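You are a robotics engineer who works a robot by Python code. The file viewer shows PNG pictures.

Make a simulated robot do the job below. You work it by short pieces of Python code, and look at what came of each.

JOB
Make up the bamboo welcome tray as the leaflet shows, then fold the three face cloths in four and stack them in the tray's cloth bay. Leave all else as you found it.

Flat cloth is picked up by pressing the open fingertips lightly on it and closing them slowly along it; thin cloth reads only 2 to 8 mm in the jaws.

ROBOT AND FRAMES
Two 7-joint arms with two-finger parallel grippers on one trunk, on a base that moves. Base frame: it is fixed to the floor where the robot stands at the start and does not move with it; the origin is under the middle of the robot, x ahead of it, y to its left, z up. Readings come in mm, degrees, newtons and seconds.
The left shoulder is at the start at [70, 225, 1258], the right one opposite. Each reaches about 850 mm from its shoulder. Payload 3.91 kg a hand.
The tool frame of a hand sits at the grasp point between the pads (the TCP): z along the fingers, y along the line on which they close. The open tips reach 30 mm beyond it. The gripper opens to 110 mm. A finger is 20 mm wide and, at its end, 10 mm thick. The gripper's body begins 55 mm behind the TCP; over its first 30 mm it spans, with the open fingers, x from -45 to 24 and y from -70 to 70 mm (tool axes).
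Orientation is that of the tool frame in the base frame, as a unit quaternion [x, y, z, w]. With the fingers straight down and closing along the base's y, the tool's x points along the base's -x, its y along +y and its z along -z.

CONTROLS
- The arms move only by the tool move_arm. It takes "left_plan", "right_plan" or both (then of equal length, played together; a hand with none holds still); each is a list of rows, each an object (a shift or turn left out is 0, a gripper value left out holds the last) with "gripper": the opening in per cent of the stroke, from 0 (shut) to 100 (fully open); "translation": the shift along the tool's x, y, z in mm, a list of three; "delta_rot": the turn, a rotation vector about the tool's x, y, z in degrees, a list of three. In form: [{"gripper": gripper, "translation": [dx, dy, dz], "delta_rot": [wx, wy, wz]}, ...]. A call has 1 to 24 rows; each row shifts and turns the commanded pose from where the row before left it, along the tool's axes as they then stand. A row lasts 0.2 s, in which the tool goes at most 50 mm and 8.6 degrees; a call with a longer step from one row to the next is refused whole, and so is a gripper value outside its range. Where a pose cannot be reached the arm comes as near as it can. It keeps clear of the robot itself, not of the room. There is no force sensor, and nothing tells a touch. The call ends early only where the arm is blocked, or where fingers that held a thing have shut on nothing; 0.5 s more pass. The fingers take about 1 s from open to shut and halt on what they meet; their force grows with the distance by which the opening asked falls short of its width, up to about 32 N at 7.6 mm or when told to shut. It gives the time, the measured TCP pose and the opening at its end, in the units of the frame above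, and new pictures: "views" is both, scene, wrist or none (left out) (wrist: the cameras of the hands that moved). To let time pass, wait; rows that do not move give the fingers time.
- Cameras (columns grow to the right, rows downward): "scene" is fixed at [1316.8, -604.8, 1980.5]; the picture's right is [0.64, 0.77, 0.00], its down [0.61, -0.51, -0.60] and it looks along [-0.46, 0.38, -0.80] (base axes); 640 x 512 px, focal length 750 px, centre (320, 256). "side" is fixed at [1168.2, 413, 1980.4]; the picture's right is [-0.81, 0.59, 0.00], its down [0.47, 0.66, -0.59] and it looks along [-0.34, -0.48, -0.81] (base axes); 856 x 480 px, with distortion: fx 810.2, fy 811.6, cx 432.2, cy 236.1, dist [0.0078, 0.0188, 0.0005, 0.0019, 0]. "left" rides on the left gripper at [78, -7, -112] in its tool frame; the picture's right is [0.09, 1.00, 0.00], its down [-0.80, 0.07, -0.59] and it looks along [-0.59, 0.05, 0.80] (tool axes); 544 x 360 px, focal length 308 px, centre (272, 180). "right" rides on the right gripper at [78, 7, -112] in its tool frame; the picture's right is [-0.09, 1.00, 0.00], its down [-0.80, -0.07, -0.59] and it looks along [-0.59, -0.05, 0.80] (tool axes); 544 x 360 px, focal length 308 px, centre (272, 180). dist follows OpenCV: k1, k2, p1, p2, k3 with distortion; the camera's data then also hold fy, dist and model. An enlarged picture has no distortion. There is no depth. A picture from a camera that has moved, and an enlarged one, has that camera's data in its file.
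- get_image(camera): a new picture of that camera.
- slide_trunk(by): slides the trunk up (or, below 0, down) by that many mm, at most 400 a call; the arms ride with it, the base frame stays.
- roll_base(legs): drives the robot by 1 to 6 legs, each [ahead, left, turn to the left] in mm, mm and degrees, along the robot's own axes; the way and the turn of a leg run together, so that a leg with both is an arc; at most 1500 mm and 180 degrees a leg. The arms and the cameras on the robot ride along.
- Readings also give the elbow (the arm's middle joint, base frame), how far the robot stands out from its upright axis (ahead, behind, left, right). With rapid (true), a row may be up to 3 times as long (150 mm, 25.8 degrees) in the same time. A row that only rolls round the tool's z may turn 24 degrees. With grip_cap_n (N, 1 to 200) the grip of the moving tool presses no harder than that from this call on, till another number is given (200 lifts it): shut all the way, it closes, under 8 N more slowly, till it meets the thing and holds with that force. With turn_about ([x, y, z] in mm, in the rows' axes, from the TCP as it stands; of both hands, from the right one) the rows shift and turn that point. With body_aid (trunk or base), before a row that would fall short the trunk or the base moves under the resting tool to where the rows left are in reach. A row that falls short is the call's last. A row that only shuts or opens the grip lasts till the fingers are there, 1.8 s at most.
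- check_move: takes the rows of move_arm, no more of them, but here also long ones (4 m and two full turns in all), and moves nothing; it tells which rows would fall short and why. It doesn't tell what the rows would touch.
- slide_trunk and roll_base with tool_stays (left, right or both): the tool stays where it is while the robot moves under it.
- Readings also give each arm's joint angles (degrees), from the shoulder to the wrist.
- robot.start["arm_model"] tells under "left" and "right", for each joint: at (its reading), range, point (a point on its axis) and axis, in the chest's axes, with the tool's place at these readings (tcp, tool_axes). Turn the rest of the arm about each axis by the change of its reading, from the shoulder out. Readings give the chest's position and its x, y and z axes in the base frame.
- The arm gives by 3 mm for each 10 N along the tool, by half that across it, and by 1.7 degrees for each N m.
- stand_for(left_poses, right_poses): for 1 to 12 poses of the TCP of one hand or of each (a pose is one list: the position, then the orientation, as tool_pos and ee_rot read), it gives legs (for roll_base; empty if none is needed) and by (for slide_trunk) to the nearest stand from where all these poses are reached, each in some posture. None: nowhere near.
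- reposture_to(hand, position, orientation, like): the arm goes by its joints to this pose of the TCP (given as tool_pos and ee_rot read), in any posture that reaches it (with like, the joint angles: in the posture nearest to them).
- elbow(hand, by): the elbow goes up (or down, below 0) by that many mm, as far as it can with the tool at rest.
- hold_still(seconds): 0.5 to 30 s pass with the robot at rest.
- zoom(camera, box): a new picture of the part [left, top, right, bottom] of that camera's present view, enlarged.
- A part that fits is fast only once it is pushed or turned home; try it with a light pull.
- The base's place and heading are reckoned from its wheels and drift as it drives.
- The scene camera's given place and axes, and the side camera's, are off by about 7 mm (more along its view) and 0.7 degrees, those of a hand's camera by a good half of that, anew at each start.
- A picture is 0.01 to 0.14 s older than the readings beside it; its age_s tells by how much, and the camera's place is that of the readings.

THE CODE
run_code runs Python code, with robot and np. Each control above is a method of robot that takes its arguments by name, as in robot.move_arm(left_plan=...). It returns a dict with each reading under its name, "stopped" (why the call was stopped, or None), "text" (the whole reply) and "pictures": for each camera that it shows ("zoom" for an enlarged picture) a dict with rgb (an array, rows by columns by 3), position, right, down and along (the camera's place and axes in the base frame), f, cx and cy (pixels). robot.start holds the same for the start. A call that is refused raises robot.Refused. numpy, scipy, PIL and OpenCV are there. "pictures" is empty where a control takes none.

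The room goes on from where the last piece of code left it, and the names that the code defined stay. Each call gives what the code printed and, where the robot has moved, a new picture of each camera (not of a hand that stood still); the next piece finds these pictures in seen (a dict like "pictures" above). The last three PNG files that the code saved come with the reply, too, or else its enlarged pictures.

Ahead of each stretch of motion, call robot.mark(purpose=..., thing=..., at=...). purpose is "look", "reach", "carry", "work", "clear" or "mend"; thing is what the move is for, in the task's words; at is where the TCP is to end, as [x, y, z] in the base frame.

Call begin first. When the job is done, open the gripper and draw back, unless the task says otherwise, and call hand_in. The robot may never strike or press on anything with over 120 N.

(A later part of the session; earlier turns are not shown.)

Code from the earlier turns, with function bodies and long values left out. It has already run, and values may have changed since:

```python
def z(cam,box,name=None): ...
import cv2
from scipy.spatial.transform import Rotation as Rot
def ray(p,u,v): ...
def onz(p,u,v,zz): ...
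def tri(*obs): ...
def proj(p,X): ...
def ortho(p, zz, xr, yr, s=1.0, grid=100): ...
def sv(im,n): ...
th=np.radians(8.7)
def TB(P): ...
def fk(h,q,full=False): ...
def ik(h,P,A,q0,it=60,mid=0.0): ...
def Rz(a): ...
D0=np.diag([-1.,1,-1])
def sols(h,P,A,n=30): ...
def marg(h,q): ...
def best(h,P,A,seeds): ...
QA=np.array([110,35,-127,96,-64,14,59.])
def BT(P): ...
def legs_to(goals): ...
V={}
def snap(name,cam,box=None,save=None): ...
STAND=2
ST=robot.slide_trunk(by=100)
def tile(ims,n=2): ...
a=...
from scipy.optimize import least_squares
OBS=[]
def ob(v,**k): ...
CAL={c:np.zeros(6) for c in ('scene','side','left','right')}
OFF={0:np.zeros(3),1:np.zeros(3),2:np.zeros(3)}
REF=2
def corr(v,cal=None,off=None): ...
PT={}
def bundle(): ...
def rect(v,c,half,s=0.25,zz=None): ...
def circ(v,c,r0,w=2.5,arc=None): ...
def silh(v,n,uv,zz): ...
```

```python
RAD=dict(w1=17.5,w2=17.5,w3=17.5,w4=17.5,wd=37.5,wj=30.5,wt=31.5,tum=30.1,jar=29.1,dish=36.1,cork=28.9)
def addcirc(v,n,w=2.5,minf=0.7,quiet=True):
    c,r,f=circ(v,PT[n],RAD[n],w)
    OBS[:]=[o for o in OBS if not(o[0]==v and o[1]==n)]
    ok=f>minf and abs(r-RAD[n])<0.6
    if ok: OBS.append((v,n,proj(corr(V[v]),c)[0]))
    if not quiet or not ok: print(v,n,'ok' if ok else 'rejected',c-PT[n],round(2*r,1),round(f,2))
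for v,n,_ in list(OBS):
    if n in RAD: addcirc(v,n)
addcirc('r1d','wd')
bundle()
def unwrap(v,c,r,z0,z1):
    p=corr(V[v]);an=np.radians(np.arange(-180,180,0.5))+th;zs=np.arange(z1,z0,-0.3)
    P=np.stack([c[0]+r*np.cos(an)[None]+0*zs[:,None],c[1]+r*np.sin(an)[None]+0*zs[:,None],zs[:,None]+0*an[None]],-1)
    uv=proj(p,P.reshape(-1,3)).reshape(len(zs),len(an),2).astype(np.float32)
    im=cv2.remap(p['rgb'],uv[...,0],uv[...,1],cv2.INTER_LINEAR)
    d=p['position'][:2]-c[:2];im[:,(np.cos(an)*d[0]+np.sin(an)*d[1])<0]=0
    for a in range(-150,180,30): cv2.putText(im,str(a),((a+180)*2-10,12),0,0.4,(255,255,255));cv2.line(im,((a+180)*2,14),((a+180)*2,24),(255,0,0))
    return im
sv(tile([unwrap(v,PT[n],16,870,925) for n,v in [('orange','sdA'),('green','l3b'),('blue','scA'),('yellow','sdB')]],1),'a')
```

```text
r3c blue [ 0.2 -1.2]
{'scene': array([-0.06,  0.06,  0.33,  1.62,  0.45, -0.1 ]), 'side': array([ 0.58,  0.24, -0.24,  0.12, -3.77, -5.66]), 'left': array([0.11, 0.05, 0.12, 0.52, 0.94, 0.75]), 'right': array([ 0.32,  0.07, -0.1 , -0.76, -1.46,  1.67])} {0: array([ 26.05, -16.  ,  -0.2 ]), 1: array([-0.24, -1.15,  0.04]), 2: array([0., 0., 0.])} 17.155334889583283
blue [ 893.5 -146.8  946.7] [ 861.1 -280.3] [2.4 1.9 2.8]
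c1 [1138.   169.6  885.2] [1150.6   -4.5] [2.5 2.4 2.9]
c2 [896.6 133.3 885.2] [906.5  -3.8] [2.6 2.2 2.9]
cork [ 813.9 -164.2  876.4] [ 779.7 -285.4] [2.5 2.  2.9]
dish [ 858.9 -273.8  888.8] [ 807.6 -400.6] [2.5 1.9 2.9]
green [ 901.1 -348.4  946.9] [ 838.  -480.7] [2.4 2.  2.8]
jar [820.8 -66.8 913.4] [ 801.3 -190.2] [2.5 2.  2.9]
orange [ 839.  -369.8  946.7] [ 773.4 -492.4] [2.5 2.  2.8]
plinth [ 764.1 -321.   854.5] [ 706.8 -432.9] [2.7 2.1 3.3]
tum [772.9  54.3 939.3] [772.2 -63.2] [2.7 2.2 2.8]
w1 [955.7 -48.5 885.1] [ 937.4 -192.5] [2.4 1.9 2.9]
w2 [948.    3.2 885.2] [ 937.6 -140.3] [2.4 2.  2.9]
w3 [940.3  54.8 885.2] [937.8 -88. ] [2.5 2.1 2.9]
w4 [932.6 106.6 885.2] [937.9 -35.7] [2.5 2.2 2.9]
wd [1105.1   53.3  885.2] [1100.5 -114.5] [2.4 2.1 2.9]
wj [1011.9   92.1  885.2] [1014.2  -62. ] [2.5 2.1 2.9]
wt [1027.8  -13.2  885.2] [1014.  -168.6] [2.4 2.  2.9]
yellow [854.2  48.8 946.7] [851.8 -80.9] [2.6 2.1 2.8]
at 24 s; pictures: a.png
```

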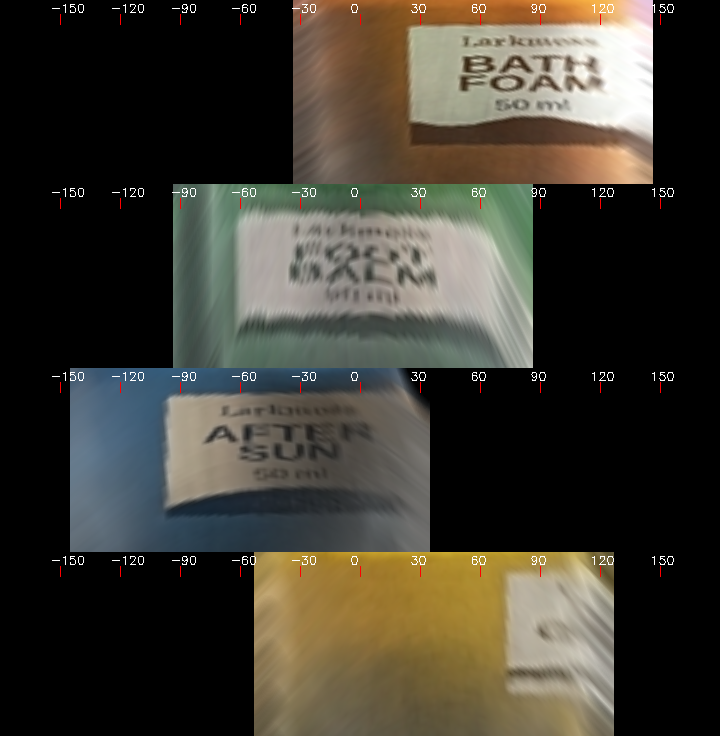

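```python
from scipy.spatial.transform import Slerp
H0=np.degrees(th)+180
def ORI(psi,tilt=0,taz=180):
    # psi: yaw (0 = camera on the robot's side); tilt: fingers lean toward table azimuth taz (180 = away from robot)
    A=Rz(H0+psi)@D0
    if tilt:
        d=Rz(np.degrees(th)+taz)@np.array([1.,0,0]);A=Rot.from_rotvec(np.cross([0,0,-1.],d)*np.radians(tilt)).as_matrix()@A
    return A
def pose(h): return np.array(ST[h+'_tool_pos'],float),Rot.from_quat(ST[h+'_ee_rot']).as_matrix()
GR={'left':110.,'right':110.}
def W(u,v,zz,psi=None,g=None,tilt=0,taz=180,r=30,sp=None,A=None):
    return dict(P=BT([u,v,zz]),A=A if A is not None else (None if psi is None else ORI(psi,tilt,taz)),g=g,r=r,sp=sp)
def dense(h,wps,n=60):
    P,A=pose(h);Ps=[P];As=[A];Gs=[GR[h]]
    for w in wps:
        Ps.append(w['P']);As.append(As[-1] if w['A'] is None else w['A']);Gs.append(Gs[-1] if w['g'] is None else w['g'])
    K=len(wps);s=np.linspace(0,K,K*n+1);Ps=np.array(Ps)
    X=np.stack([np.interp(s,np.arange(K+1),Ps[:,i]) for i in range(3)],1)
    for k in range(1,K):
        l0=np.linalg.norm(Ps[k]-Ps[k-1]);l1=np.linalg.norm(Ps[k+1]-Ps[k]);r=wps[k-1]['r']
        if r<=0 or l0<1e-6 or l1<1e-6: continue
        a=min(r/l0,0.5);b=min(r/l1,0.5);m=(s>k-a)&(s<k+b)
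        t=np.where(s[m]<k,0.5*(s[m]-(k-a))/a,0.5+0.5*(s[m]-k)/b)[:,None]
        X[m]=(1-t)**2*(Ps[k]+(Ps[k-1]-Ps[k])*a)+2*t*(1-t)*Ps[k]+t**2*(Ps[k]+(Ps[k+1]-Ps[k])*b)
    R=Slerp(np.arange(K+1),Rot.from_matrix(np.array(As)))(s)
    return X,R,np.interp(s,np.arange(K+1),Gs),s
def plan(left=None,right=None,sp=40,rs=8.0):
    D={h:dense(h,w) for h,w in (('left',left),('right',right)) if w}
    wps=left or right;s=list(D.values())[0][3]
    spd=np.array([(wps[min(int(x),len(wps)-1)]['sp'] or sp) for x in (s[:-1]+s[1:])/2],float)
    c=np.zeros(len(s)-1)+1e-6
    for X,R,G,_ in D.values():
        c=np.maximum(c,np.maximum(np.linalg.norm(np.diff(X,axis=0),axis=1)/spd,np.degrees((R[:-1].inv()*R[1:]).magnitude())/rs))
    c=np.r_[0,np.cumsum(c)];T=c[-1]
    if T>2.5:
        n=int(np.ceil(T+1));st=np.ones(n);st[0]=st[-1]=0.5
    else:
        n=max(1,int(np.ceil(T)));st=np.ones(n)
    tt=np.r_[0,np.cumsum(st)];tt*=T/tt[-1];ss=np.interp(tt,c,s);out={}
    for h,(X,R,G,_) in D.items():
        Xs=np.stack([np.interp(ss,s,X[:,i]) for i in range(3)],1);Rs=Slerp(s,R)(np.clip(ss,0,s[-1]));Gs=np.interp(ss,s,G);rows=[]
        for i in range(n):
            rows.append(dict(gripper=float(np.clip(Gs[i+1]/1.1,0,100)),translation=[float(x) for x in Rs[i].inv().apply(Xs[i+1]-Xs[i])],delta_rot=[float(x) for x in np.degrees((Rs[i].inv()*Rs[i+1]).as_rotvec())]))
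        out[h+'_plan']=rows
    return out
def status():
    for h in ('left','right'):
        P,A=pose(h);B=Rz(-H0)@A@D0
        print(h,TB(P),'psi %.1f tilt %.1f'%(np.degrees(np.arctan2(B[1,0]-B[0,1],B[0,0]+B[1,1]))%360,np.degrees(np.arccos(np.clip(-A[2,2],-1,1)))),'w',ST[h+'_width'],np.array(ST[h+'_joint angles']).round(),'elb',TB(ST[h+'_elbow']).round())
    print('t',ST['t'],'stopped',ST['stopped'])
def chk(left=None,right=None,**k):
    pl=plan(left,right,**k);n=len(list(pl.values())[0])
    if n>24: pl=plan(left,right,sp=k.get('sp',40)*n/21+20,rs=8*n/21)
    r=robot.check_move(**pl);print(n,'rows:',r['text']);return r
def go(left=None,right=None,sp=40,rs=8.0,quiet=False,**kw):
    global ST
    pl=plan(left,right,sp,rs);n=len(list(pl.values())[0]);k=int(np.ceil(n/24));m=int(np.ceil(n/k))
    for i in range(0,n,m):
        ST=robot.move_arm(**{a:b[i:i+m] for a,b in pl.items()},**kw)
        for a,b in pl.items(): GR[a[:-5]]=b[min(i+m,n)-1]['gripper']*1.1
        if ST['stopped'] or 'short' in ST['text']:
            print('!!',ST['text']);status();raise RuntimeError('move ended early')
    for h,w in (('left',left),('right',right)):
        if w and not quiet: print(h,n,'rows, err',TB(pose(h)[0]-w[-1]['P']),'w',ST[h+'_width'])
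def grip(left=None,right=None,**kw):
    global ST
    pl={h+'_plan':[dict(gripper=g/1.1)] for h,g in (('left',left),('right',right)) if g is not None}
    ST=robot.move_arm(**pl,**kw)
    for h,g in (('left',left),('right',right)):
        if g is not None: GR[h]=g;print(h,'width',ST[h+'_width'],ST['stopped'])
def mark(p,t,w): robot.mark(purpose=p,thing=t,at=[float(x) for x in (w['P'] if isinstance(w,dict) else w)])
def tochest(P,A):
    C=np.array(ST['chest axes']).T;return C.T@(P-np.array(ST['chest position'])),C.T@A
def ikw(h,w,seeds=None,show=True):
    P,A=tochest(w['P'],w['A']);q=best(h,P,A,seeds or [QA,QA+[0,0,0,0,0,0,80],QA-[0,0,0,0,0,0,120]])
    if show: print(h,TB(w['P']),None if q is None else (q.round(),round(marg(h,q))))
    return q
status()
for n,psi,wl in (('orange',176,'w1'),('yellow',225,'w2'),('blue',54,'w3'),('green',91,'w4')):
    for zz in (920,1050): ikw('right',W(*TB(PT[n])[:2],zz,psi))
    for zz in (930,1050): ikw('right',W(*TB(PT[wl])[:2],zz,90))
for w in [W(860,-760,1200,-30),W(860,-760,1150,-30),W(880,-800,1150,-60),W(880,-720,1200,-20)]:
    ikw('left',w);chk(left=[w])
```

```text
left [ 864.5 -494.3 1217.6] psi 359.7 tilt 0.2 w 110.1 [ 120.   26. -103.  106.  -84.   26.  168.] elb [ 989. -760. 1496.]
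right [ 934.6 -176.6 1213.1] psi 359.7 tilt 0.2 w 110.1 [-20. 131.  35. 131. -69.  33. 157.] elb [1149.   21. 1543.]
t 23.8 stopped None
right [ 773.4 -492.4  920. ] (array([  72.,  -16., -100.,   31.,  -73.,   -5.,  -39.]), 7)
right [ 773.4 -492.4 1050. ] (array([  98.,  -10., -115.,   57.,  -71.,   21.,  -17.]), 13)
right [ 937.4 -192.5  930. ] (array([  75.,   56., -106.,  113.,  -66.,  -18.,   53.]), 18)
right [ 937.4 -192.5 1050. ] (array([ 103.,   59., -114.,  126.,  -76.,   -2.,   64.]), 8)
right [851.8 -80.9 920. ] (array([  82.,   58., -112.,   91.,  -61.,   -5., -104.]), 23)
right [ 851.8  -80.9 1050. ] (array([ 107.,   63., -121.,  102.,  -74.,    4.,  -97.]), 10)
right [ 937.6 -140.3  930. ] (array([  74.,   65., -104.,  112.,  -65.,  -17.,   44.]), 19)
right [ 937.6 -140.3 1050. ] (array([ 101.,   70., -112.,  124.,  -78.,   -3.,   53.]), 6)
right [ 861.1 -280.3  920. ] (array([  77.,   34., -106.,   94.,  -67.,  -12.,   94.]), 17)
right [ 861.1 -280.3 1050. ] (array([ 103.,   36., -114.,  107.,  -71.,    5.,  106.]), 13)
right [937.8 -88.  930. ] (array([  73.,   72., -104.,  109.,  -63.,  -14.,   34.]), 21)
right [ 937.8  -88.  1050. ] (array([  99.,   78., -109.,  121.,  -80.,   -4.,   42.]), 4)
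right [ 838.  -480.7  920. ] (array([  78.,   -4., -109.,   64.,  -69.,   -3.,   68.]), 15)
right [ 838.  -480.7 1050. ] (array([ 102.,   -2., -114.,   80.,  -68.,   15.,   82.]), 16)
right [937.9 -35.7 930. ] (array([  74.,   78., -104.,  105.,  -62.,  -11.,   25.]), 22)
right [ 937.9  -35.7 1050. ] (array([  96.,   84., -106.,  116.,  -82.,   -3.,   31.]), 2)
left [ 860. -760. 1200.] (array([ 141.,   59., -135.,  108.,  -84.,   23.,  100.]), 0)
8 rows: every row is in reach
left [ 860. -760. 1150.] (array([ 126.,   64., -125.,  108.,  -84.,   14.,  101.]), 0)
8 rows: every row is in reach
left [ 880. -800. 1150.] (array([ 138.,   69., -137.,  109.,  -84.,   14.,   65.]), 0)
9 rows: every row is in reach
left [ 880. -720. 1200.] (array([ 139.,   58., -130.,  115.,  -84.,   23.,  119.]), 0)
7 rows: every row is in reach
at 24 s; pictures: scene, side
```

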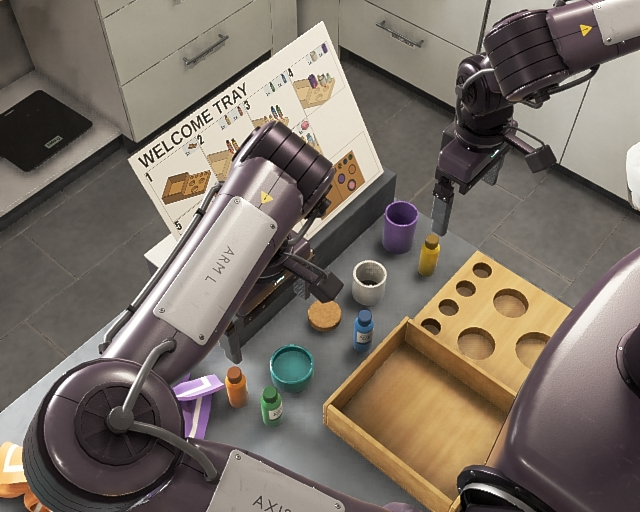

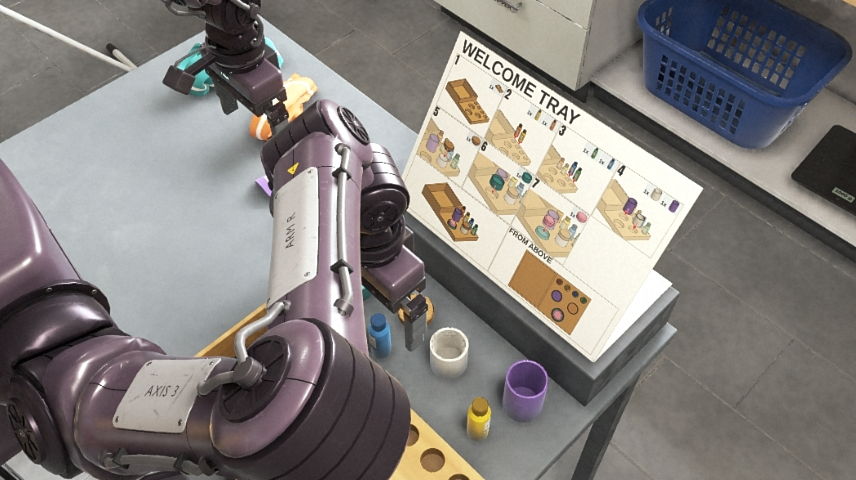

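```python
w=W(880,-770,1190,-30);mark('clear','left hand out of the right hand\'s way',w);go(left=[w])
w=W(890,-330,1110,130);q=ikw('right',w)
mark('reach','orange bottle',w)
ST=robot.reposture_to(hand='right',position=[float(x) for x in w['P']],orientation=[float(x) for x in Rot.from_matrix(w['A']).as_quat()],like=[float(x) for x in q])
print(ST['text']);status()
```

```text
left 8 rows, err [ 1.9 -1.5  1.4] w 110.1
right [ 890. -330. 1110.] (array([ 116.,   28., -116.,  114.,  -68.,   15.,   43.]), 16)
Traceback (most recent call last):
  File "code24", line 5, in <module>
    ST=robot.reposture_to(hand='right',position=[float(x) for x in w['P']],orientation=[float(x) for x in Rot.from_matrix(w['A']).as_quat()],like=[float(x) for x in q])
Refused: it found no way there; nothing moved
at 27 s; pictures: scene, left, side
```

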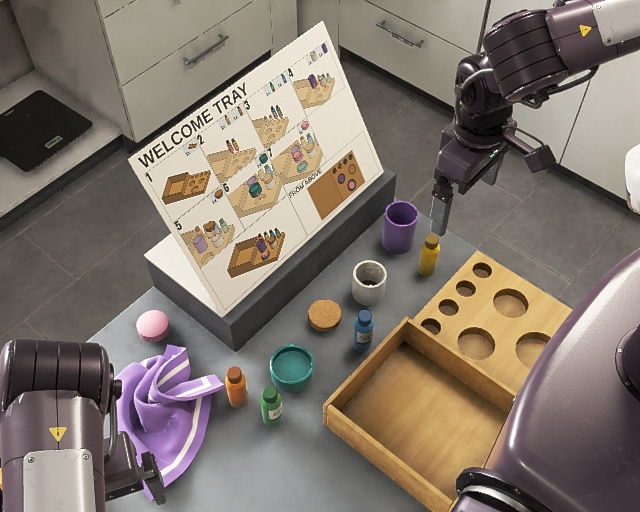

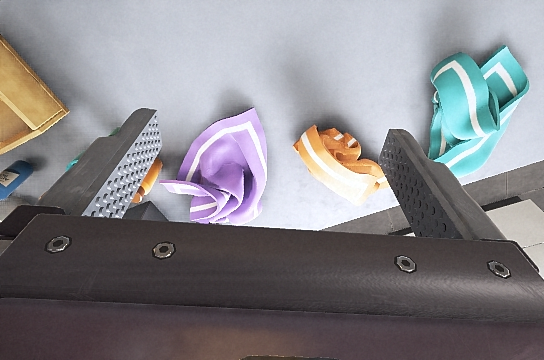

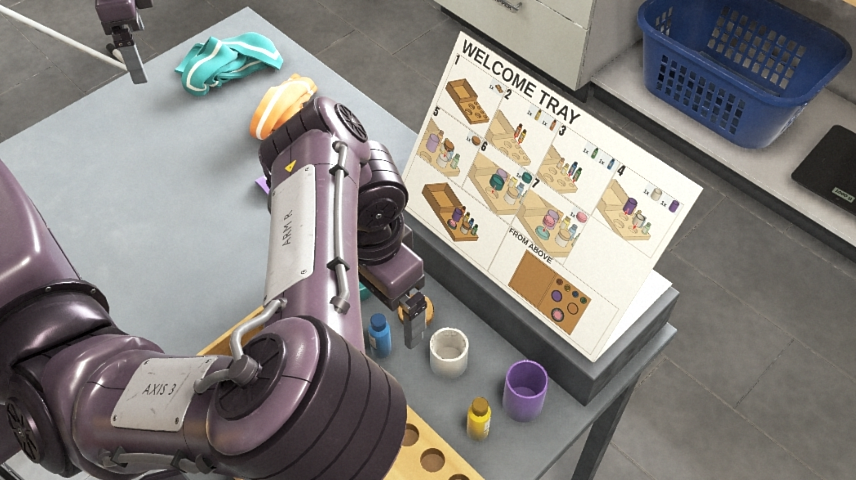

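```python
ST=robot.hold_still(seconds=0.5) if False else ST
status()
q0=np.array(ST['right_joint angles'])
def jpath(q1):
    T=np.array([fk('right',q0+(q1-q0)*s)[0] for s in np.linspace(0,1,30)])
    a,b=T[0],T[-1];t=np.clip((T-a)@(b-a)/((b-a)@(b-a)),0,1);d=np.linalg.norm(T-a-t[:,None]*(b-a),axis=1)
    return round(d.max()),round(min(a[2],b[2])-T[:,2].min()),T[15].round()
for u,v,zz in [(890,-330,1110),(852,-81,1100),(852,-81,1050),(900,-40,1100),(900,0,1050),(900,50,1080),(950,0,1050),(850,50,1100)]:
    w=W(u,v,zz,200);q=ikw('right',w,show=False)
    if q is not None: print(u,v,zz,q.round(),jpath(q))
```

```text
left [ 881.9 -771.5 1191.4] psi 330.1 tilt 0.3 w 110.1 [ 147.   63. -141.  113.  -84.   22.  100.] elb [1139. -911. 1473.]
right [ 935.1 -178.4 1214.6] psi 359.7 tilt 0.1 w 110.1 [-20. 131.  35. 131. -69.  33. 157.] elb [1149.   20. 1544.]
t 26.5 stopped None
890 -330 1110 [ 116.   28. -116.  114.  -69.   15.  -27.] (66, 0, array([ 402., -195., -193.]))
852 -81 1100 [ 114.   64. -120.  104.  -80.    8.  -72.] (100, 9, array([ 388., -366., -209.]))
852 -81 1050 [ 104.   64. -116.  102.  -75.    3.  -73.] (107, 3, array([ 391., -375., -226.]))
900 -40 1100 [ 120.   76. -123.  111.  -84.    5.  -78.] (94, 4, array([ 363., -397., -198.]))
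900 0 1050 [ 104.   80. -114.  104.  -79.    0.  -87.] (104, 0, array([ 369., -432., -205.]))
900 50 1080 [ 116.   82. -122.   97.  -84.    3.  -96.] (97, 2, array([ 367., -458., -190.]))
950 0 1050 [ 100.   90. -109.  113.  -82.   -3.  -87.] (108, 0, array([ 345., -441., -195.]))
850 50 1100 [ 115.   72. -121.   87.  -83.    8.  -97.] (87, 14, array([ 391., -446., -198.]))
at 27 s; pictures: none, as the robot has not moved
```

```python
def repo(h,w,q=None):
    global ST
    k=dict(hand=h,position=[float(x) for x in w['P']],orientation=[float(x) for x in Rot.from_matrix(w['A']).as_quat()])
    if q is not None: k['like']=[float(x) for x in q]
    try:
        ST=robot.reposture_to(**k);return True
    except robot.Refused as e:
        print('refused',TB(w['P']),e);return False
for u,v,zz,psi in [(852,-81,1060,225),(860,-85,1080,180),(880,-100,1090,120),(900,-120,1110,60)]:
    w=W(u,v,zz,psi);q=ikw('right',w)
    mark('reach','yellow bottle',w)
    if repo('right',w,q): break
status()
```

```text
right [ 852.  -81. 1060.] (array([ 109.,   63., -121.,  103.,  -75.,    5.,  -97.]), 9)
left [ 881.8 -770.7 1191.4] psi 330.1 tilt 0.3 w 110.1 [ 148.   63. -141.  113.  -84.   22.  100.] elb [1139. -911. 1470.]
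right [ 852.3  -80.9 1059.8] psi 225.0 tilt 0.1 w 110.1 [ 108.   64. -118.  104.  -77.    5.  -97.] elb [1094.   64. 1390.]
t 32.7 stopped None
at 33 s; pictures: scene, right, side
```

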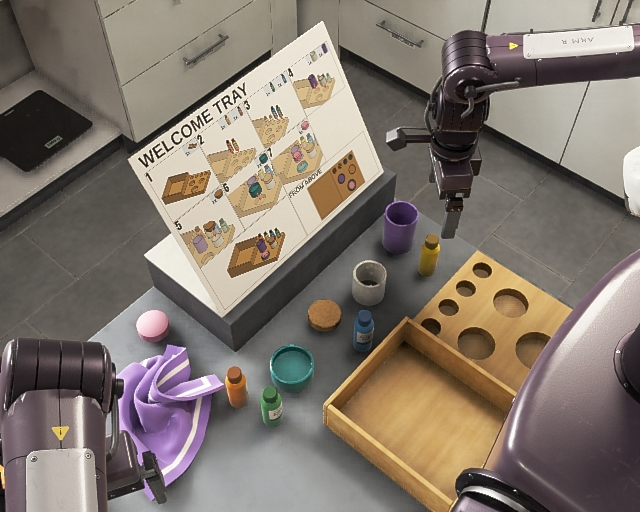

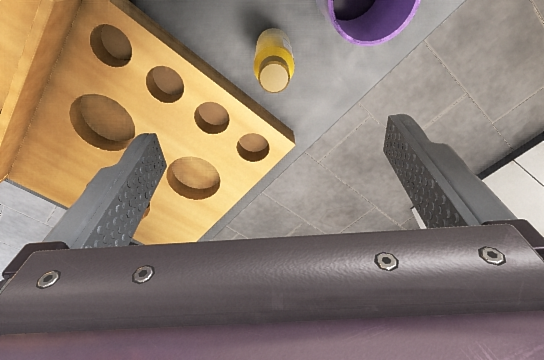

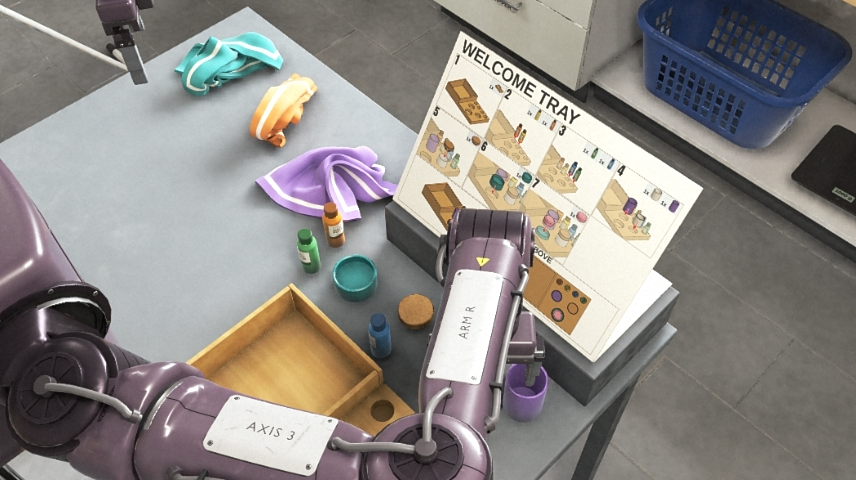

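```python
NV=[0]
def cur(cam):
    p=robot.get_image(camera=cam)['pictures'][cam];return dict(p=p,cam=cam,stand=STAND)
def aim(cam,X,half=40,save=None,c=None):
    c=c or cur(cam);p=corr(c);uv=proj(p,X)[0];d=(np.array(X)-p['position'])@p['along'];h=max(half*p['f']/d,16)
    Hh,Ww=p['rgb'].shape[:2];w=h*Ww/Hh
    w=min(w,Ww/2);h=min(h,Hh/2);uv=np.clip(uv,[w,h],[Ww-w,Hh-h])
    NV[0]+=1;n='v%d'%NV[0];snap(n,cam,[int(uv[0]-w),int(uv[1]-h),int(uv[0]+w),int(uv[1]+h)],save);return n
def draw(v,circles=(),pts=()):
    p=corr(V[v]) if isinstance(v,str) else v;im=p['rgb'].copy();an=np.linspace(0,2*np.pi,48)
    for c,r in circles:
        for q in proj(p,np.stack([c[0]+r*np.cos(an),c[1]+r*np.sin(an),c[2]+0*an],1)):
            if abs(q).max()<5000: cv2.circle(im,(int(q[0]),int(q[1])),1,(255,0,0),-1)
    for X in pts:
        q=proj(p,X)[0];cv2.drawMarker(im,(int(q[0]),int(q[1])),(255,0,0),cv2.MARKER_CROSS,9,1)
    return im
c=cur('right');ims=[]
for n in ('w1','w2','w3','w4','wj','wt'):
    v=aim('right',PT[n],RAD[n]+10,c=c);addcirc(v,n,4,quiet=False);ims.append(draw(v,[(PT[n],RAD[n])]))
v=aim('right',PT['yellow']-[0,0,20],25,c=c);vy=v;ims.append(draw(v,[(PT['yellow'],10),(PT['yellow']-[0,0,25],16)]))
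print(circ(v,PT['yellow'],10,3))
bundle();sv(tile(ims[3:]),'a')
```

```text
v1 w1 ok [-4.5 -5.1  0. ] 35.1 0.99
v2 w2 rejected [-0.8 -2.1  0. ] 37.1 0.29
v3 w3 rejected [-1.5 -1.9  0. ] 34.3 0.24
v4 w4 ok [-4.8 -4.9  0. ] 35.3 1.0
v5 wj ok [-4.7 -5.1  0. ] 61.2 0.98
v6 wt rejected [0.6 1.5 0. ] 63.3 0.29
(array([856.3,  48.5, 946.7]), np.float64(10.01760196446204), 0.4888888888888889)
   r3c blue [ 0.2 -1.2]
{'scene': array([-0.07,  0.03,  0.33,  1.61,  0.74,  0.67]), 'side': array([ 0.57,  0.26, -0.24,  0.18, -3.56, -4.9 ]), 'left': array([0.07, 0.1 , 0.07, 1.3 , 2.47, 3.37]), 'right': array([ 0.3 ,  0.12, -0.16,  0.41,  0.3 ,  4.63])} {0: array([ 23.6 , -17.52,  -0.12]), 1: array([-0.2 , -0.72,  0.04]), 2: array([0., 0., 0.])} 18.492643809086154
blue [ 890.4 -148.4  945.4] [ 857.7 -281.4] [0.7 0.6 2.6]
c1 [1134.6  168.3  883.8] [1147.    -5.2] [1.  1.  2.7]
c2 [893.1 131.8 883.8] [902.8  -4.9] [0.5 0.5 2.7]
cork [ 810.8 -165.9  875. ] [ 776.4 -286.7] [0.8 0.7 2.7]
dish [ 856.  -275.6  887.4] [ 804.4 -401.9] [1.  0.9 2.8]
green [ 898.2 -350.1  945.5] [ 834.9 -481.9] [1.2 1.1 2.6]
jar [817.5 -68.5 912.1] [ 797.8 -191.4] [0.7 0.5 2.7]
orange [ 836.2 -371.6  945.4] [ 770.3 -493.8] [1.3 1.2 2.6]
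plinth [ 761.1 -322.9  853. ] [ 703.5 -434.3] [1.4 1.2 3.1]
tum [769.4  52.6 937.9] [768.5 -64.4] [0.7 0.6 2.7]
w1 [952.5 -50.  883.7] [ 934.  -193.5] [0.4 0.4 2.7]
w2 [944.7   1.6 883.8] [ 934.1 -141.3] [0.3 0.3 2.7]
w3 [936.9  53.3 883.8] [934.2 -89. ] [0.4 0.3 2.7]
w4 [929.1 105.1 883.8] [934.3 -36.7] [0.4 0.4 2.7]
wd [1101.8   52.   883.8] [1097.  -115.3] [0.8 0.8 2.7]
wj [1008.5   90.6  883.8] [1010.6  -63. ] [0.6 0.5 2.7]
wt [1024.6  -14.7  883.8] [1010.6 -169.5] [0.6 0.6 2.7]
yellow [850.8  47.2 945.4] [848.2 -82. ] [0.5 0.4 2.6]
at 33 s; pictures: a.png
```

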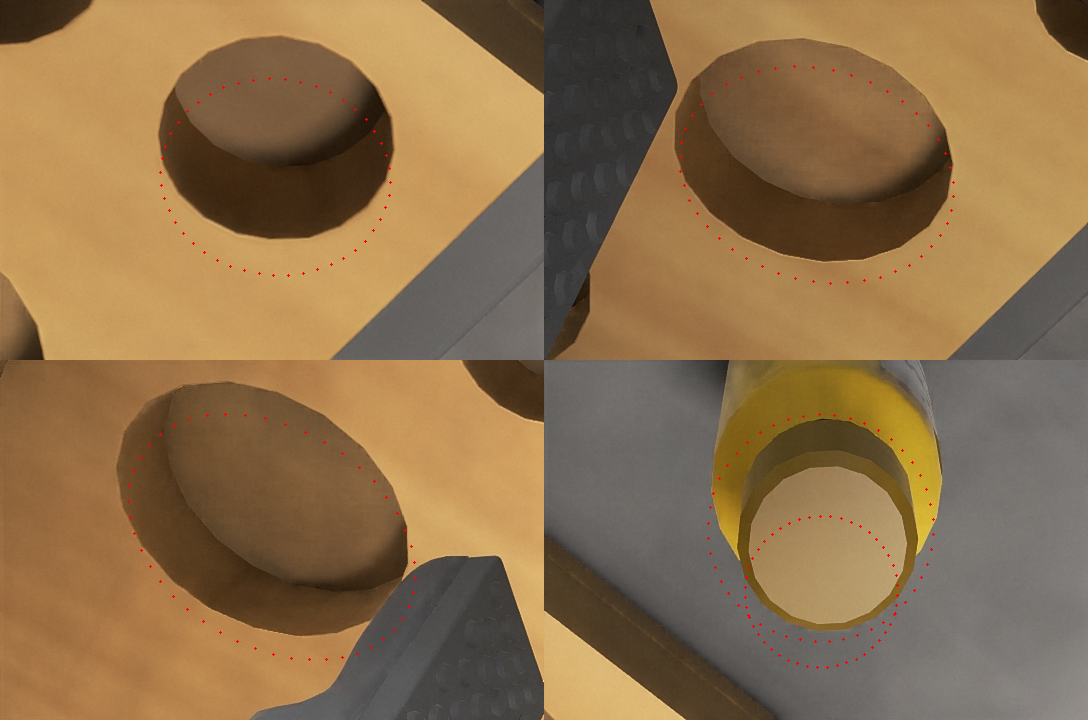

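```python
for v,n in (('v2','w2'),('v3','w3'),('v6','wt')): addcirc(v,n,2.5,quiet=False)
RAD.update(yellow=10,orange=10,green=10,blue=10)
for v,n,_ in list(OBS)+[(vy,'yellow',0)]:
    if n in('yellow','orange','green','blue'):
        c_,r_,f_=circ(v,PT[n],10,1.2);print(v,n,c_-PT[n],round(r_,2),round(f_,2))
ims=[];FT={}
for h in ('right','left'):
    c=cur(h);P,A=pose(h)
    for s in (-1,1):
        v=aim(h,P+A@[0,s*55,25],18,c=c);FT[h,s]=v
        ims.append(draw(v,pts=[P+A@[x,s*55,30] for x in (-10,10)]))
sv(tile(ims),'a')
```

```text
v2 w2 ok [-0.1 -0.   0. ] 35.3 1.0
v3 w3 ok [-0.1  0.   0. ] 35.2 1.0
v6 wt ok [-0.2 -0.2  0. ] 63.1 0.94
scA orange [-0.8  0.4  0. ] 10.3 1.0
scA green [-0.6  0.3  0. ] 10.02 1.0
scA blue [-0.7  0.6  0. ] 10.09 1.0
sdA orange [-0.2 -1.2  0. ] 10.14 1.0
sdA green [-0.2 -0.4  0. ] 9.99 1.0
scB yellow [-0.1  0.2  0. ] 11.22 0.97
scB blue [-0.8  0.5  0. ] 10.06 1.0
sdB blue [-0.2  0.3  0. ] 11.04 1.0
sdB yellow [-0.7 -1.   0. ] 10.18 0.99
r2a yellow [-0.3  0.1  0. ] 11.25 0.98
l2a green [-1.2 -0.1  0. ] 10.48 0.97
l2a orange [-1.3 -0.6  0. ] 10.27 0.99
r3b yellow [-1.2  0.5  0. ] 10.07 1.0
r3c blue [ 0.  -0.1  0. ] 11.08 1.0
r3d green [-0.3  0.1  0. ] 11.26 0.96
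r3d orange [-0.3 -0.1  0. ] 11.31 1.0
l3a blue [-0.6  0.5  0. ] 10.01 1.0
l3b green [-0.5 -0.1  0. ] 10.01 1.0
l3b orange [-1.1 -0.5  0. ] 10.4 0.99
v7 yellow [-0.   0.9  0. ] 10.1 1.0
at 33 s; pictures: a.png
```

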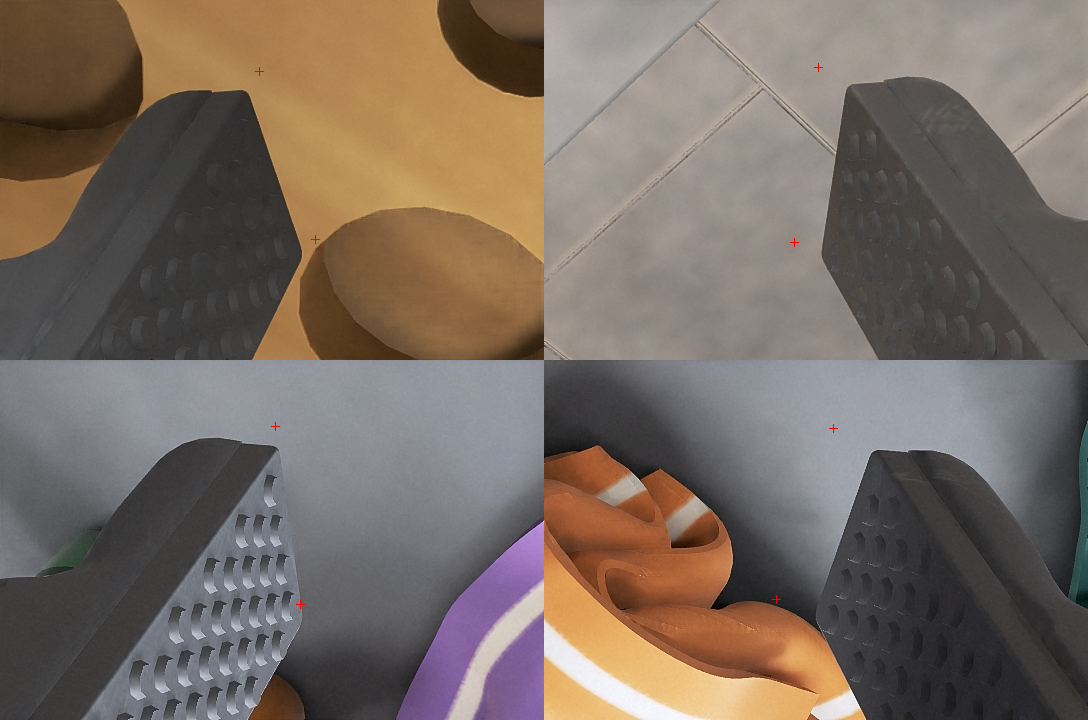

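```python
FIX=[]
for (h,s),uvs in {('right',-1):[(246,89),(302,254)],('right',1):[(304,83),(277,255)],('left',-1):[(278,86),(302,263)],('left',1):[(329,89),(272,260)]}.items():
    P,A=pose(h)
    for x,uv in zip((10,-10),uvs): FIX.append((FT[h,s],P+A@[x,s*55.05,30],np.array(uv,float)))
for v,n,_ in list(OBS)+[(vy,'yellow',0)]:
    if n in('yellow','orange','green','blue'):
        c_,r_,f_=circ(v,PT[n],10,1.2)
        OBS[:]=[o for o in OBS if not(o[0]==v and o[1]==n)]
        if abs(r_-10)<0.2: OBS.append((v,n,proj(corr(V[v]),c_)[0]))
        elif r_>10.9: 
            c2,r2,f2=circ(v,PT[n]-[0,0,1.2],11.2,0.8);OBS.append((v,n,proj(corr(V[v]),c2+[0,0,1.2])[0]))
def bundle(show=None):
    names=sorted({o[1] for o in OBS});cams=list(CAL);sts=[s for s in OFF if s!=REF]
    for n in names:
        if n not in PT:
            PT[n]=tri(*[(corr(V[v]),*uv) for v,m,uv in OBS if m==n])[0]
    def un(x):
        cal={c:x[6*i:6*i+6] for i,c in enumerate(cams)};k=24
        off={s:x[k+3*i:k+3*i+3] for i,s in enumerate(sts)};off[REF]=np.zeros(3);k+=3*len(sts)
        return cal,off,{n:x[k+3*i:k+3*i+3] for i,n in enumerate(names)}
    def res(x,show=False):
        cal,off,pt=un(x);P={v:corr(V[v],cal,off) for v in {o[0] for o in OBS}};r=[]
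        for v,n,uv in OBS:
            p=P[v];d=np.linalg.norm(pt[n]-p['position']);e=(proj(p,pt[n])[0]-uv)*d/p['f'];r+=list(e/0.5)
            if show and np.linalg.norm(e)>1.0: print('  ',v,n,e)
        o0={s:np.zeros(3) for s in off}
        for v,X,uv in FIX:
            p=corr(V[v],cal,o0);e=(proj(p,X)[0]-uv)*np.linalg.norm(X-p['position'])/p['f'];r+=list(e/0.35)
            if show and np.linalg.norm(e)>0.7: print('  tip',v,e)
        for c in cams:
            k=1 if c in('scene','side') else 0.55
            r+=list(cal[c][:3]/(0.45*k))+list(cal[c][3:]/(np.array([4.5,4.5,7])*k))
        for s in sts: r+=list(off[s]/([60,60,3] if s==0 else [10,10,1]))
        r+=[(pt[n][2]-pt['w2'][2])/0.3 for n in ('w1','w3','w4','wd','wj','wt','c1','c2')]
        r+=[(pt[n][2]-pt['blue'][2])/0.3 for n in ('orange','green','yellow')]
        return np.array(r)
    x0=np.concatenate([CAL[c] for c in cams]+[OFF[s] for s in sts]+[PT[n] for n in names])
    s=least_squares(res,x0,loss='soft_l1',f_scale=2);res(s.x,True)
    cal,off,pt=un(s.x);CAL.update(cal);OFF.update(off);PT.update(pt)
    cov=np.linalg.inv(s.jac.T@s.jac);sd_=un(np.sqrt(np.diag(cov)))[2]
    with np.printoptions(precision=2): print(CAL,OFF,s.cost)
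    for n in (show or names): print(n,TB(PT[n]),sd_[n])
bundle()
```

```text
tip v8 [0.4 0.6]
{'scene': array([-0.15,  0.1 ,  0.32,  2.37,  3.09, 10.38]), 'side': array([ 0.44,  0.17, -0.09,  0.29, -2.31,  1.94]), 'left': array([ 0.06,  0.01,  0.16, -0.59, -0.3 ,  8.25]), 'right': array([ 0.38,  0.13, -0.06, -0.4 , -1.79,  9.83])} {0: array([ 20.8 , -16.7 ,  -0.23]), 1: array([-2.08, -1.47,  0.03]), 2: array([0., 0., 0.])} 18.202850596503804
blue [ 857.5 -280.5  943.2] [0.4 0.4 0.7]
c1 [1145.5   -6.3  880.4] [0.7 0.7 0.8]
c2 [902.9  -5.5 880.4] [0.4 0.4 0.8]
cork [ 776.7 -285.4  871.6] [0.5 0.4 0.9]
dish [ 804.5 -400.1  884.3] [0.6 0.4 0.9]
green [ 834.4 -479.7  943.2] [0.7 0.6 0.7]
jar [ 798.2 -190.6  908.5] [0.5 0.3 1. ]
orange [ 770.2 -491.4  943.2] [0.8 0.8 0.8]
plinth [ 704.  -432.   849.9] [1.  0.7 1.4]
tum [769.  -64.1 933.4] [0.6 0.4 1. ]
w1 [ 933.7 -193.   880.4] [0.3 0.3 0.8]
w2 [ 933.9 -141.1  880.4] [0.3 0.2 0.8]
w3 [934.  -89.2 880.4] [0.3 0.2 0.8]
w4 [934.2 -37.2 880.4] [0.3 0.3 0.8]
wd [1095.6 -115.5  880.4] [0.5 0.6 0.8]
wj [1009.9  -63.5  880.4] [0.4 0.4 0.8]
wt [1009.6 -169.3  880.4] [0.4 0.4 0.8]
yellow [848.5 -81.9 943.2] [0.3 0.3 0.7]
at 33 s; pictures: none, as the robot has not moved
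```

```python
def T(n): return TB(PT[n])
u,v,_=T('yellow');w=W(u,v,917,225,g=56,sp=25)
mark('reach','yellow bottle',w);go(right=[W(u,v,985,225,g=58),w])
grip(right=0,grip_cap_n=12)
PG=pose('right');print(TB(PG[0])-T('yellow'))
v1=aim('right',PG[0],45,save='a')
```

```text
right 6 rows, err [-0.1 -0.2 -0.6] w 56.6
right width 30.7 None
[ -0.1   0.4 -26.4]
at 37 s; pictures: scene, right, side, a.png
```

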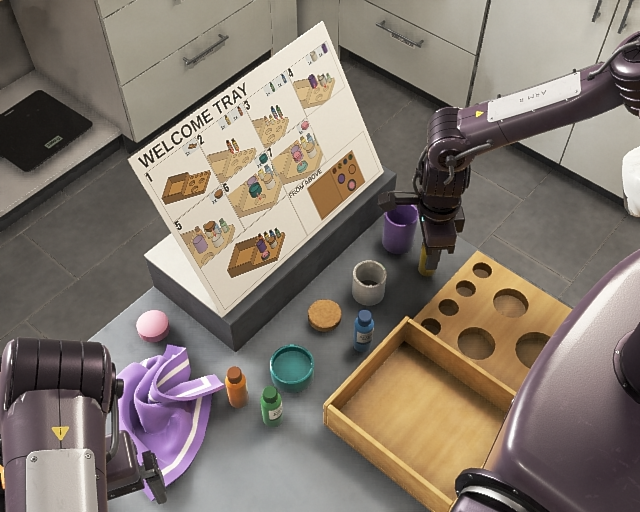

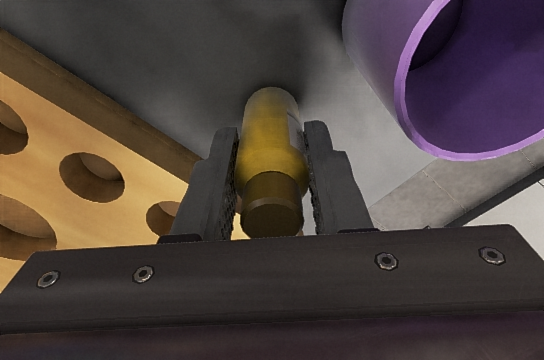

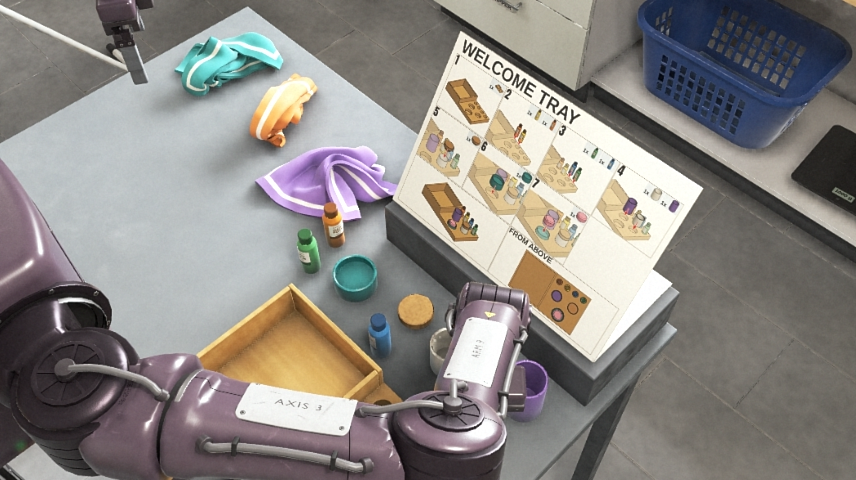

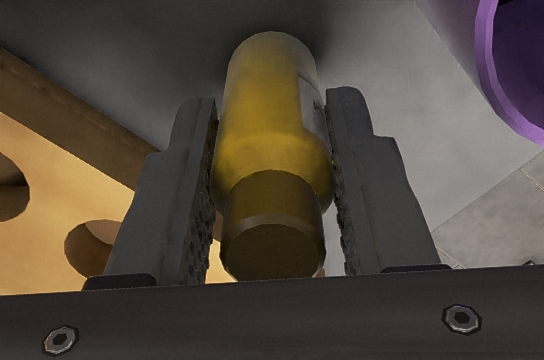

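```python
ZT=850.
u,v,_=T('yellow');a,b,_=T('w2');w=W(a,b,956,90,sp=15)
mark('carry','yellow bottle',W(a,b,927,90))
go(right=[W(u,v,975,205,r=25),W(a,b,985,90,r=15),w])
def hover(n,well,R,drop,half=35):
    P,A=pose('right');B=P+A@[0,0,drop];v=aim('right',B,half)
    im=draw(v,[(B,R),(PT[well],RAD[well])])
    vs=aim('scene',B+[0,0,10],50)
    sv(tile([V[v]['p']['rgb'],im,V[vs]['p']['rgb'],draw(vs,[(B,R),(PT[well],RAD[well])])]),'a')
    print('tcp - well',TB(P-PT[well]),'bottom z',B[2]);return v,vs,B
vh,vs,B=hover('yellow','w2',16,67)
```

```text
right 20 rows, err [-0.2 -0.6  0. ] w 30.7
tcp - well [-0.2 -0.6 75.6] bottom z 889.000536061111
at 42 s; pictures: scene, right, side, a.png
```

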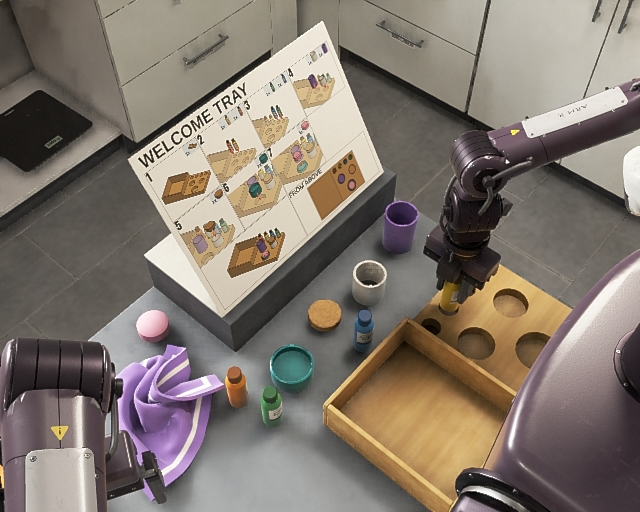

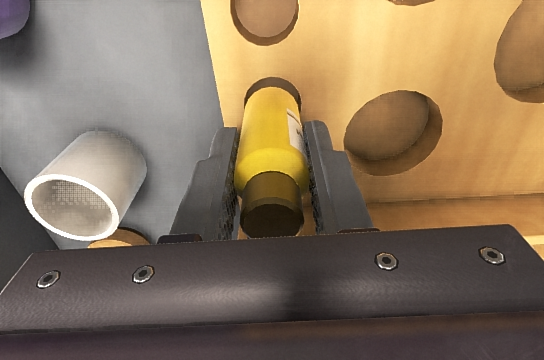

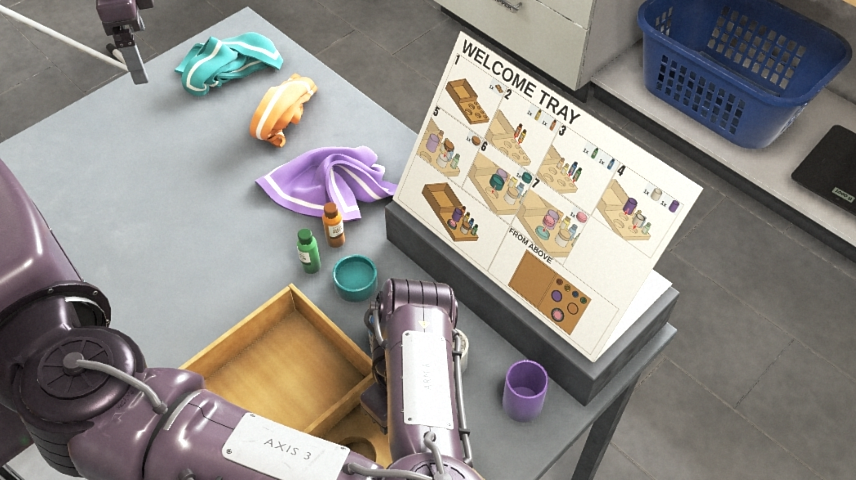

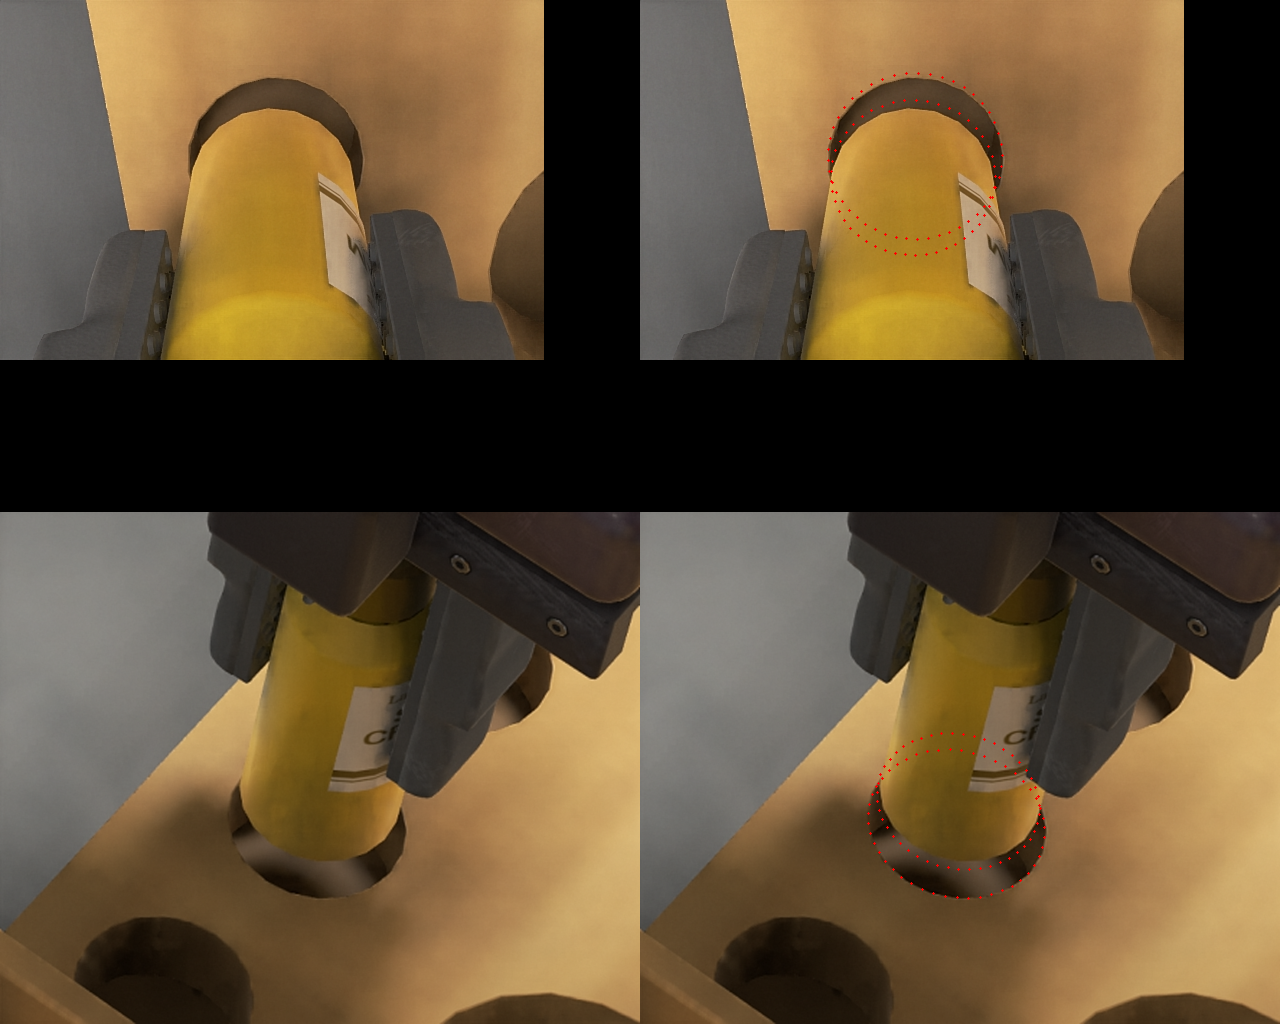

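```python
a,b,_=T('w2')
go(right=[W(a,b-0.4,927,90)],sp=8)
v=aim('scene',PT['w2']+[0,0,20],50,save='a')
print(TB(pose('right')[0]))
assert abs(pose('right')[0][2]-927)<1.5
u,v,_=T('orange');w=W(u,v,1010,176,g=58)
mark('clear','yellow bottle',W(a,b,1000));grip(right=50)
mark('reach','orange bottle',W(u,v,917));go(right=[W(a,b,1025,90,g=52,sp=30,r=25),W(u+20,v+40,1040,170,g=58),w])
def refine(n,h='right',w=1.2,R=None,half=25):
    v=aim(h,PT[n],half);c,r,f=circ(v,PT[n],R or RAD[n],w)
    if abs(r-(R or RAD[n]))>0.5 and RAD[n]==10:
        c,r,f=circ(v,np.r_[c[:2],PT[n][2]-1.2],11.2,0.8);c[2]+=1.2
    print(n,'shift',TB(c-PT[n]),'r',round(r,2),'fit',round(f,2));return v,c,r,f
v,c,r_,f=refine('orange');sv(draw(v,[(c,10)]),'b')
```

```text
right 5 rows, err [0.4 0.  0.1] w 30.7
[ 934.3 -141.4  927.1]
right width 49.8 None
right 16 rows, err [-2.9  0.1 -2.1] w 58.9
orange shift [ 0.8 -0.7  0. ] r 11.18 fit 1.0
at 48 s; pictures: scene, right, side, a.png, b.png
```

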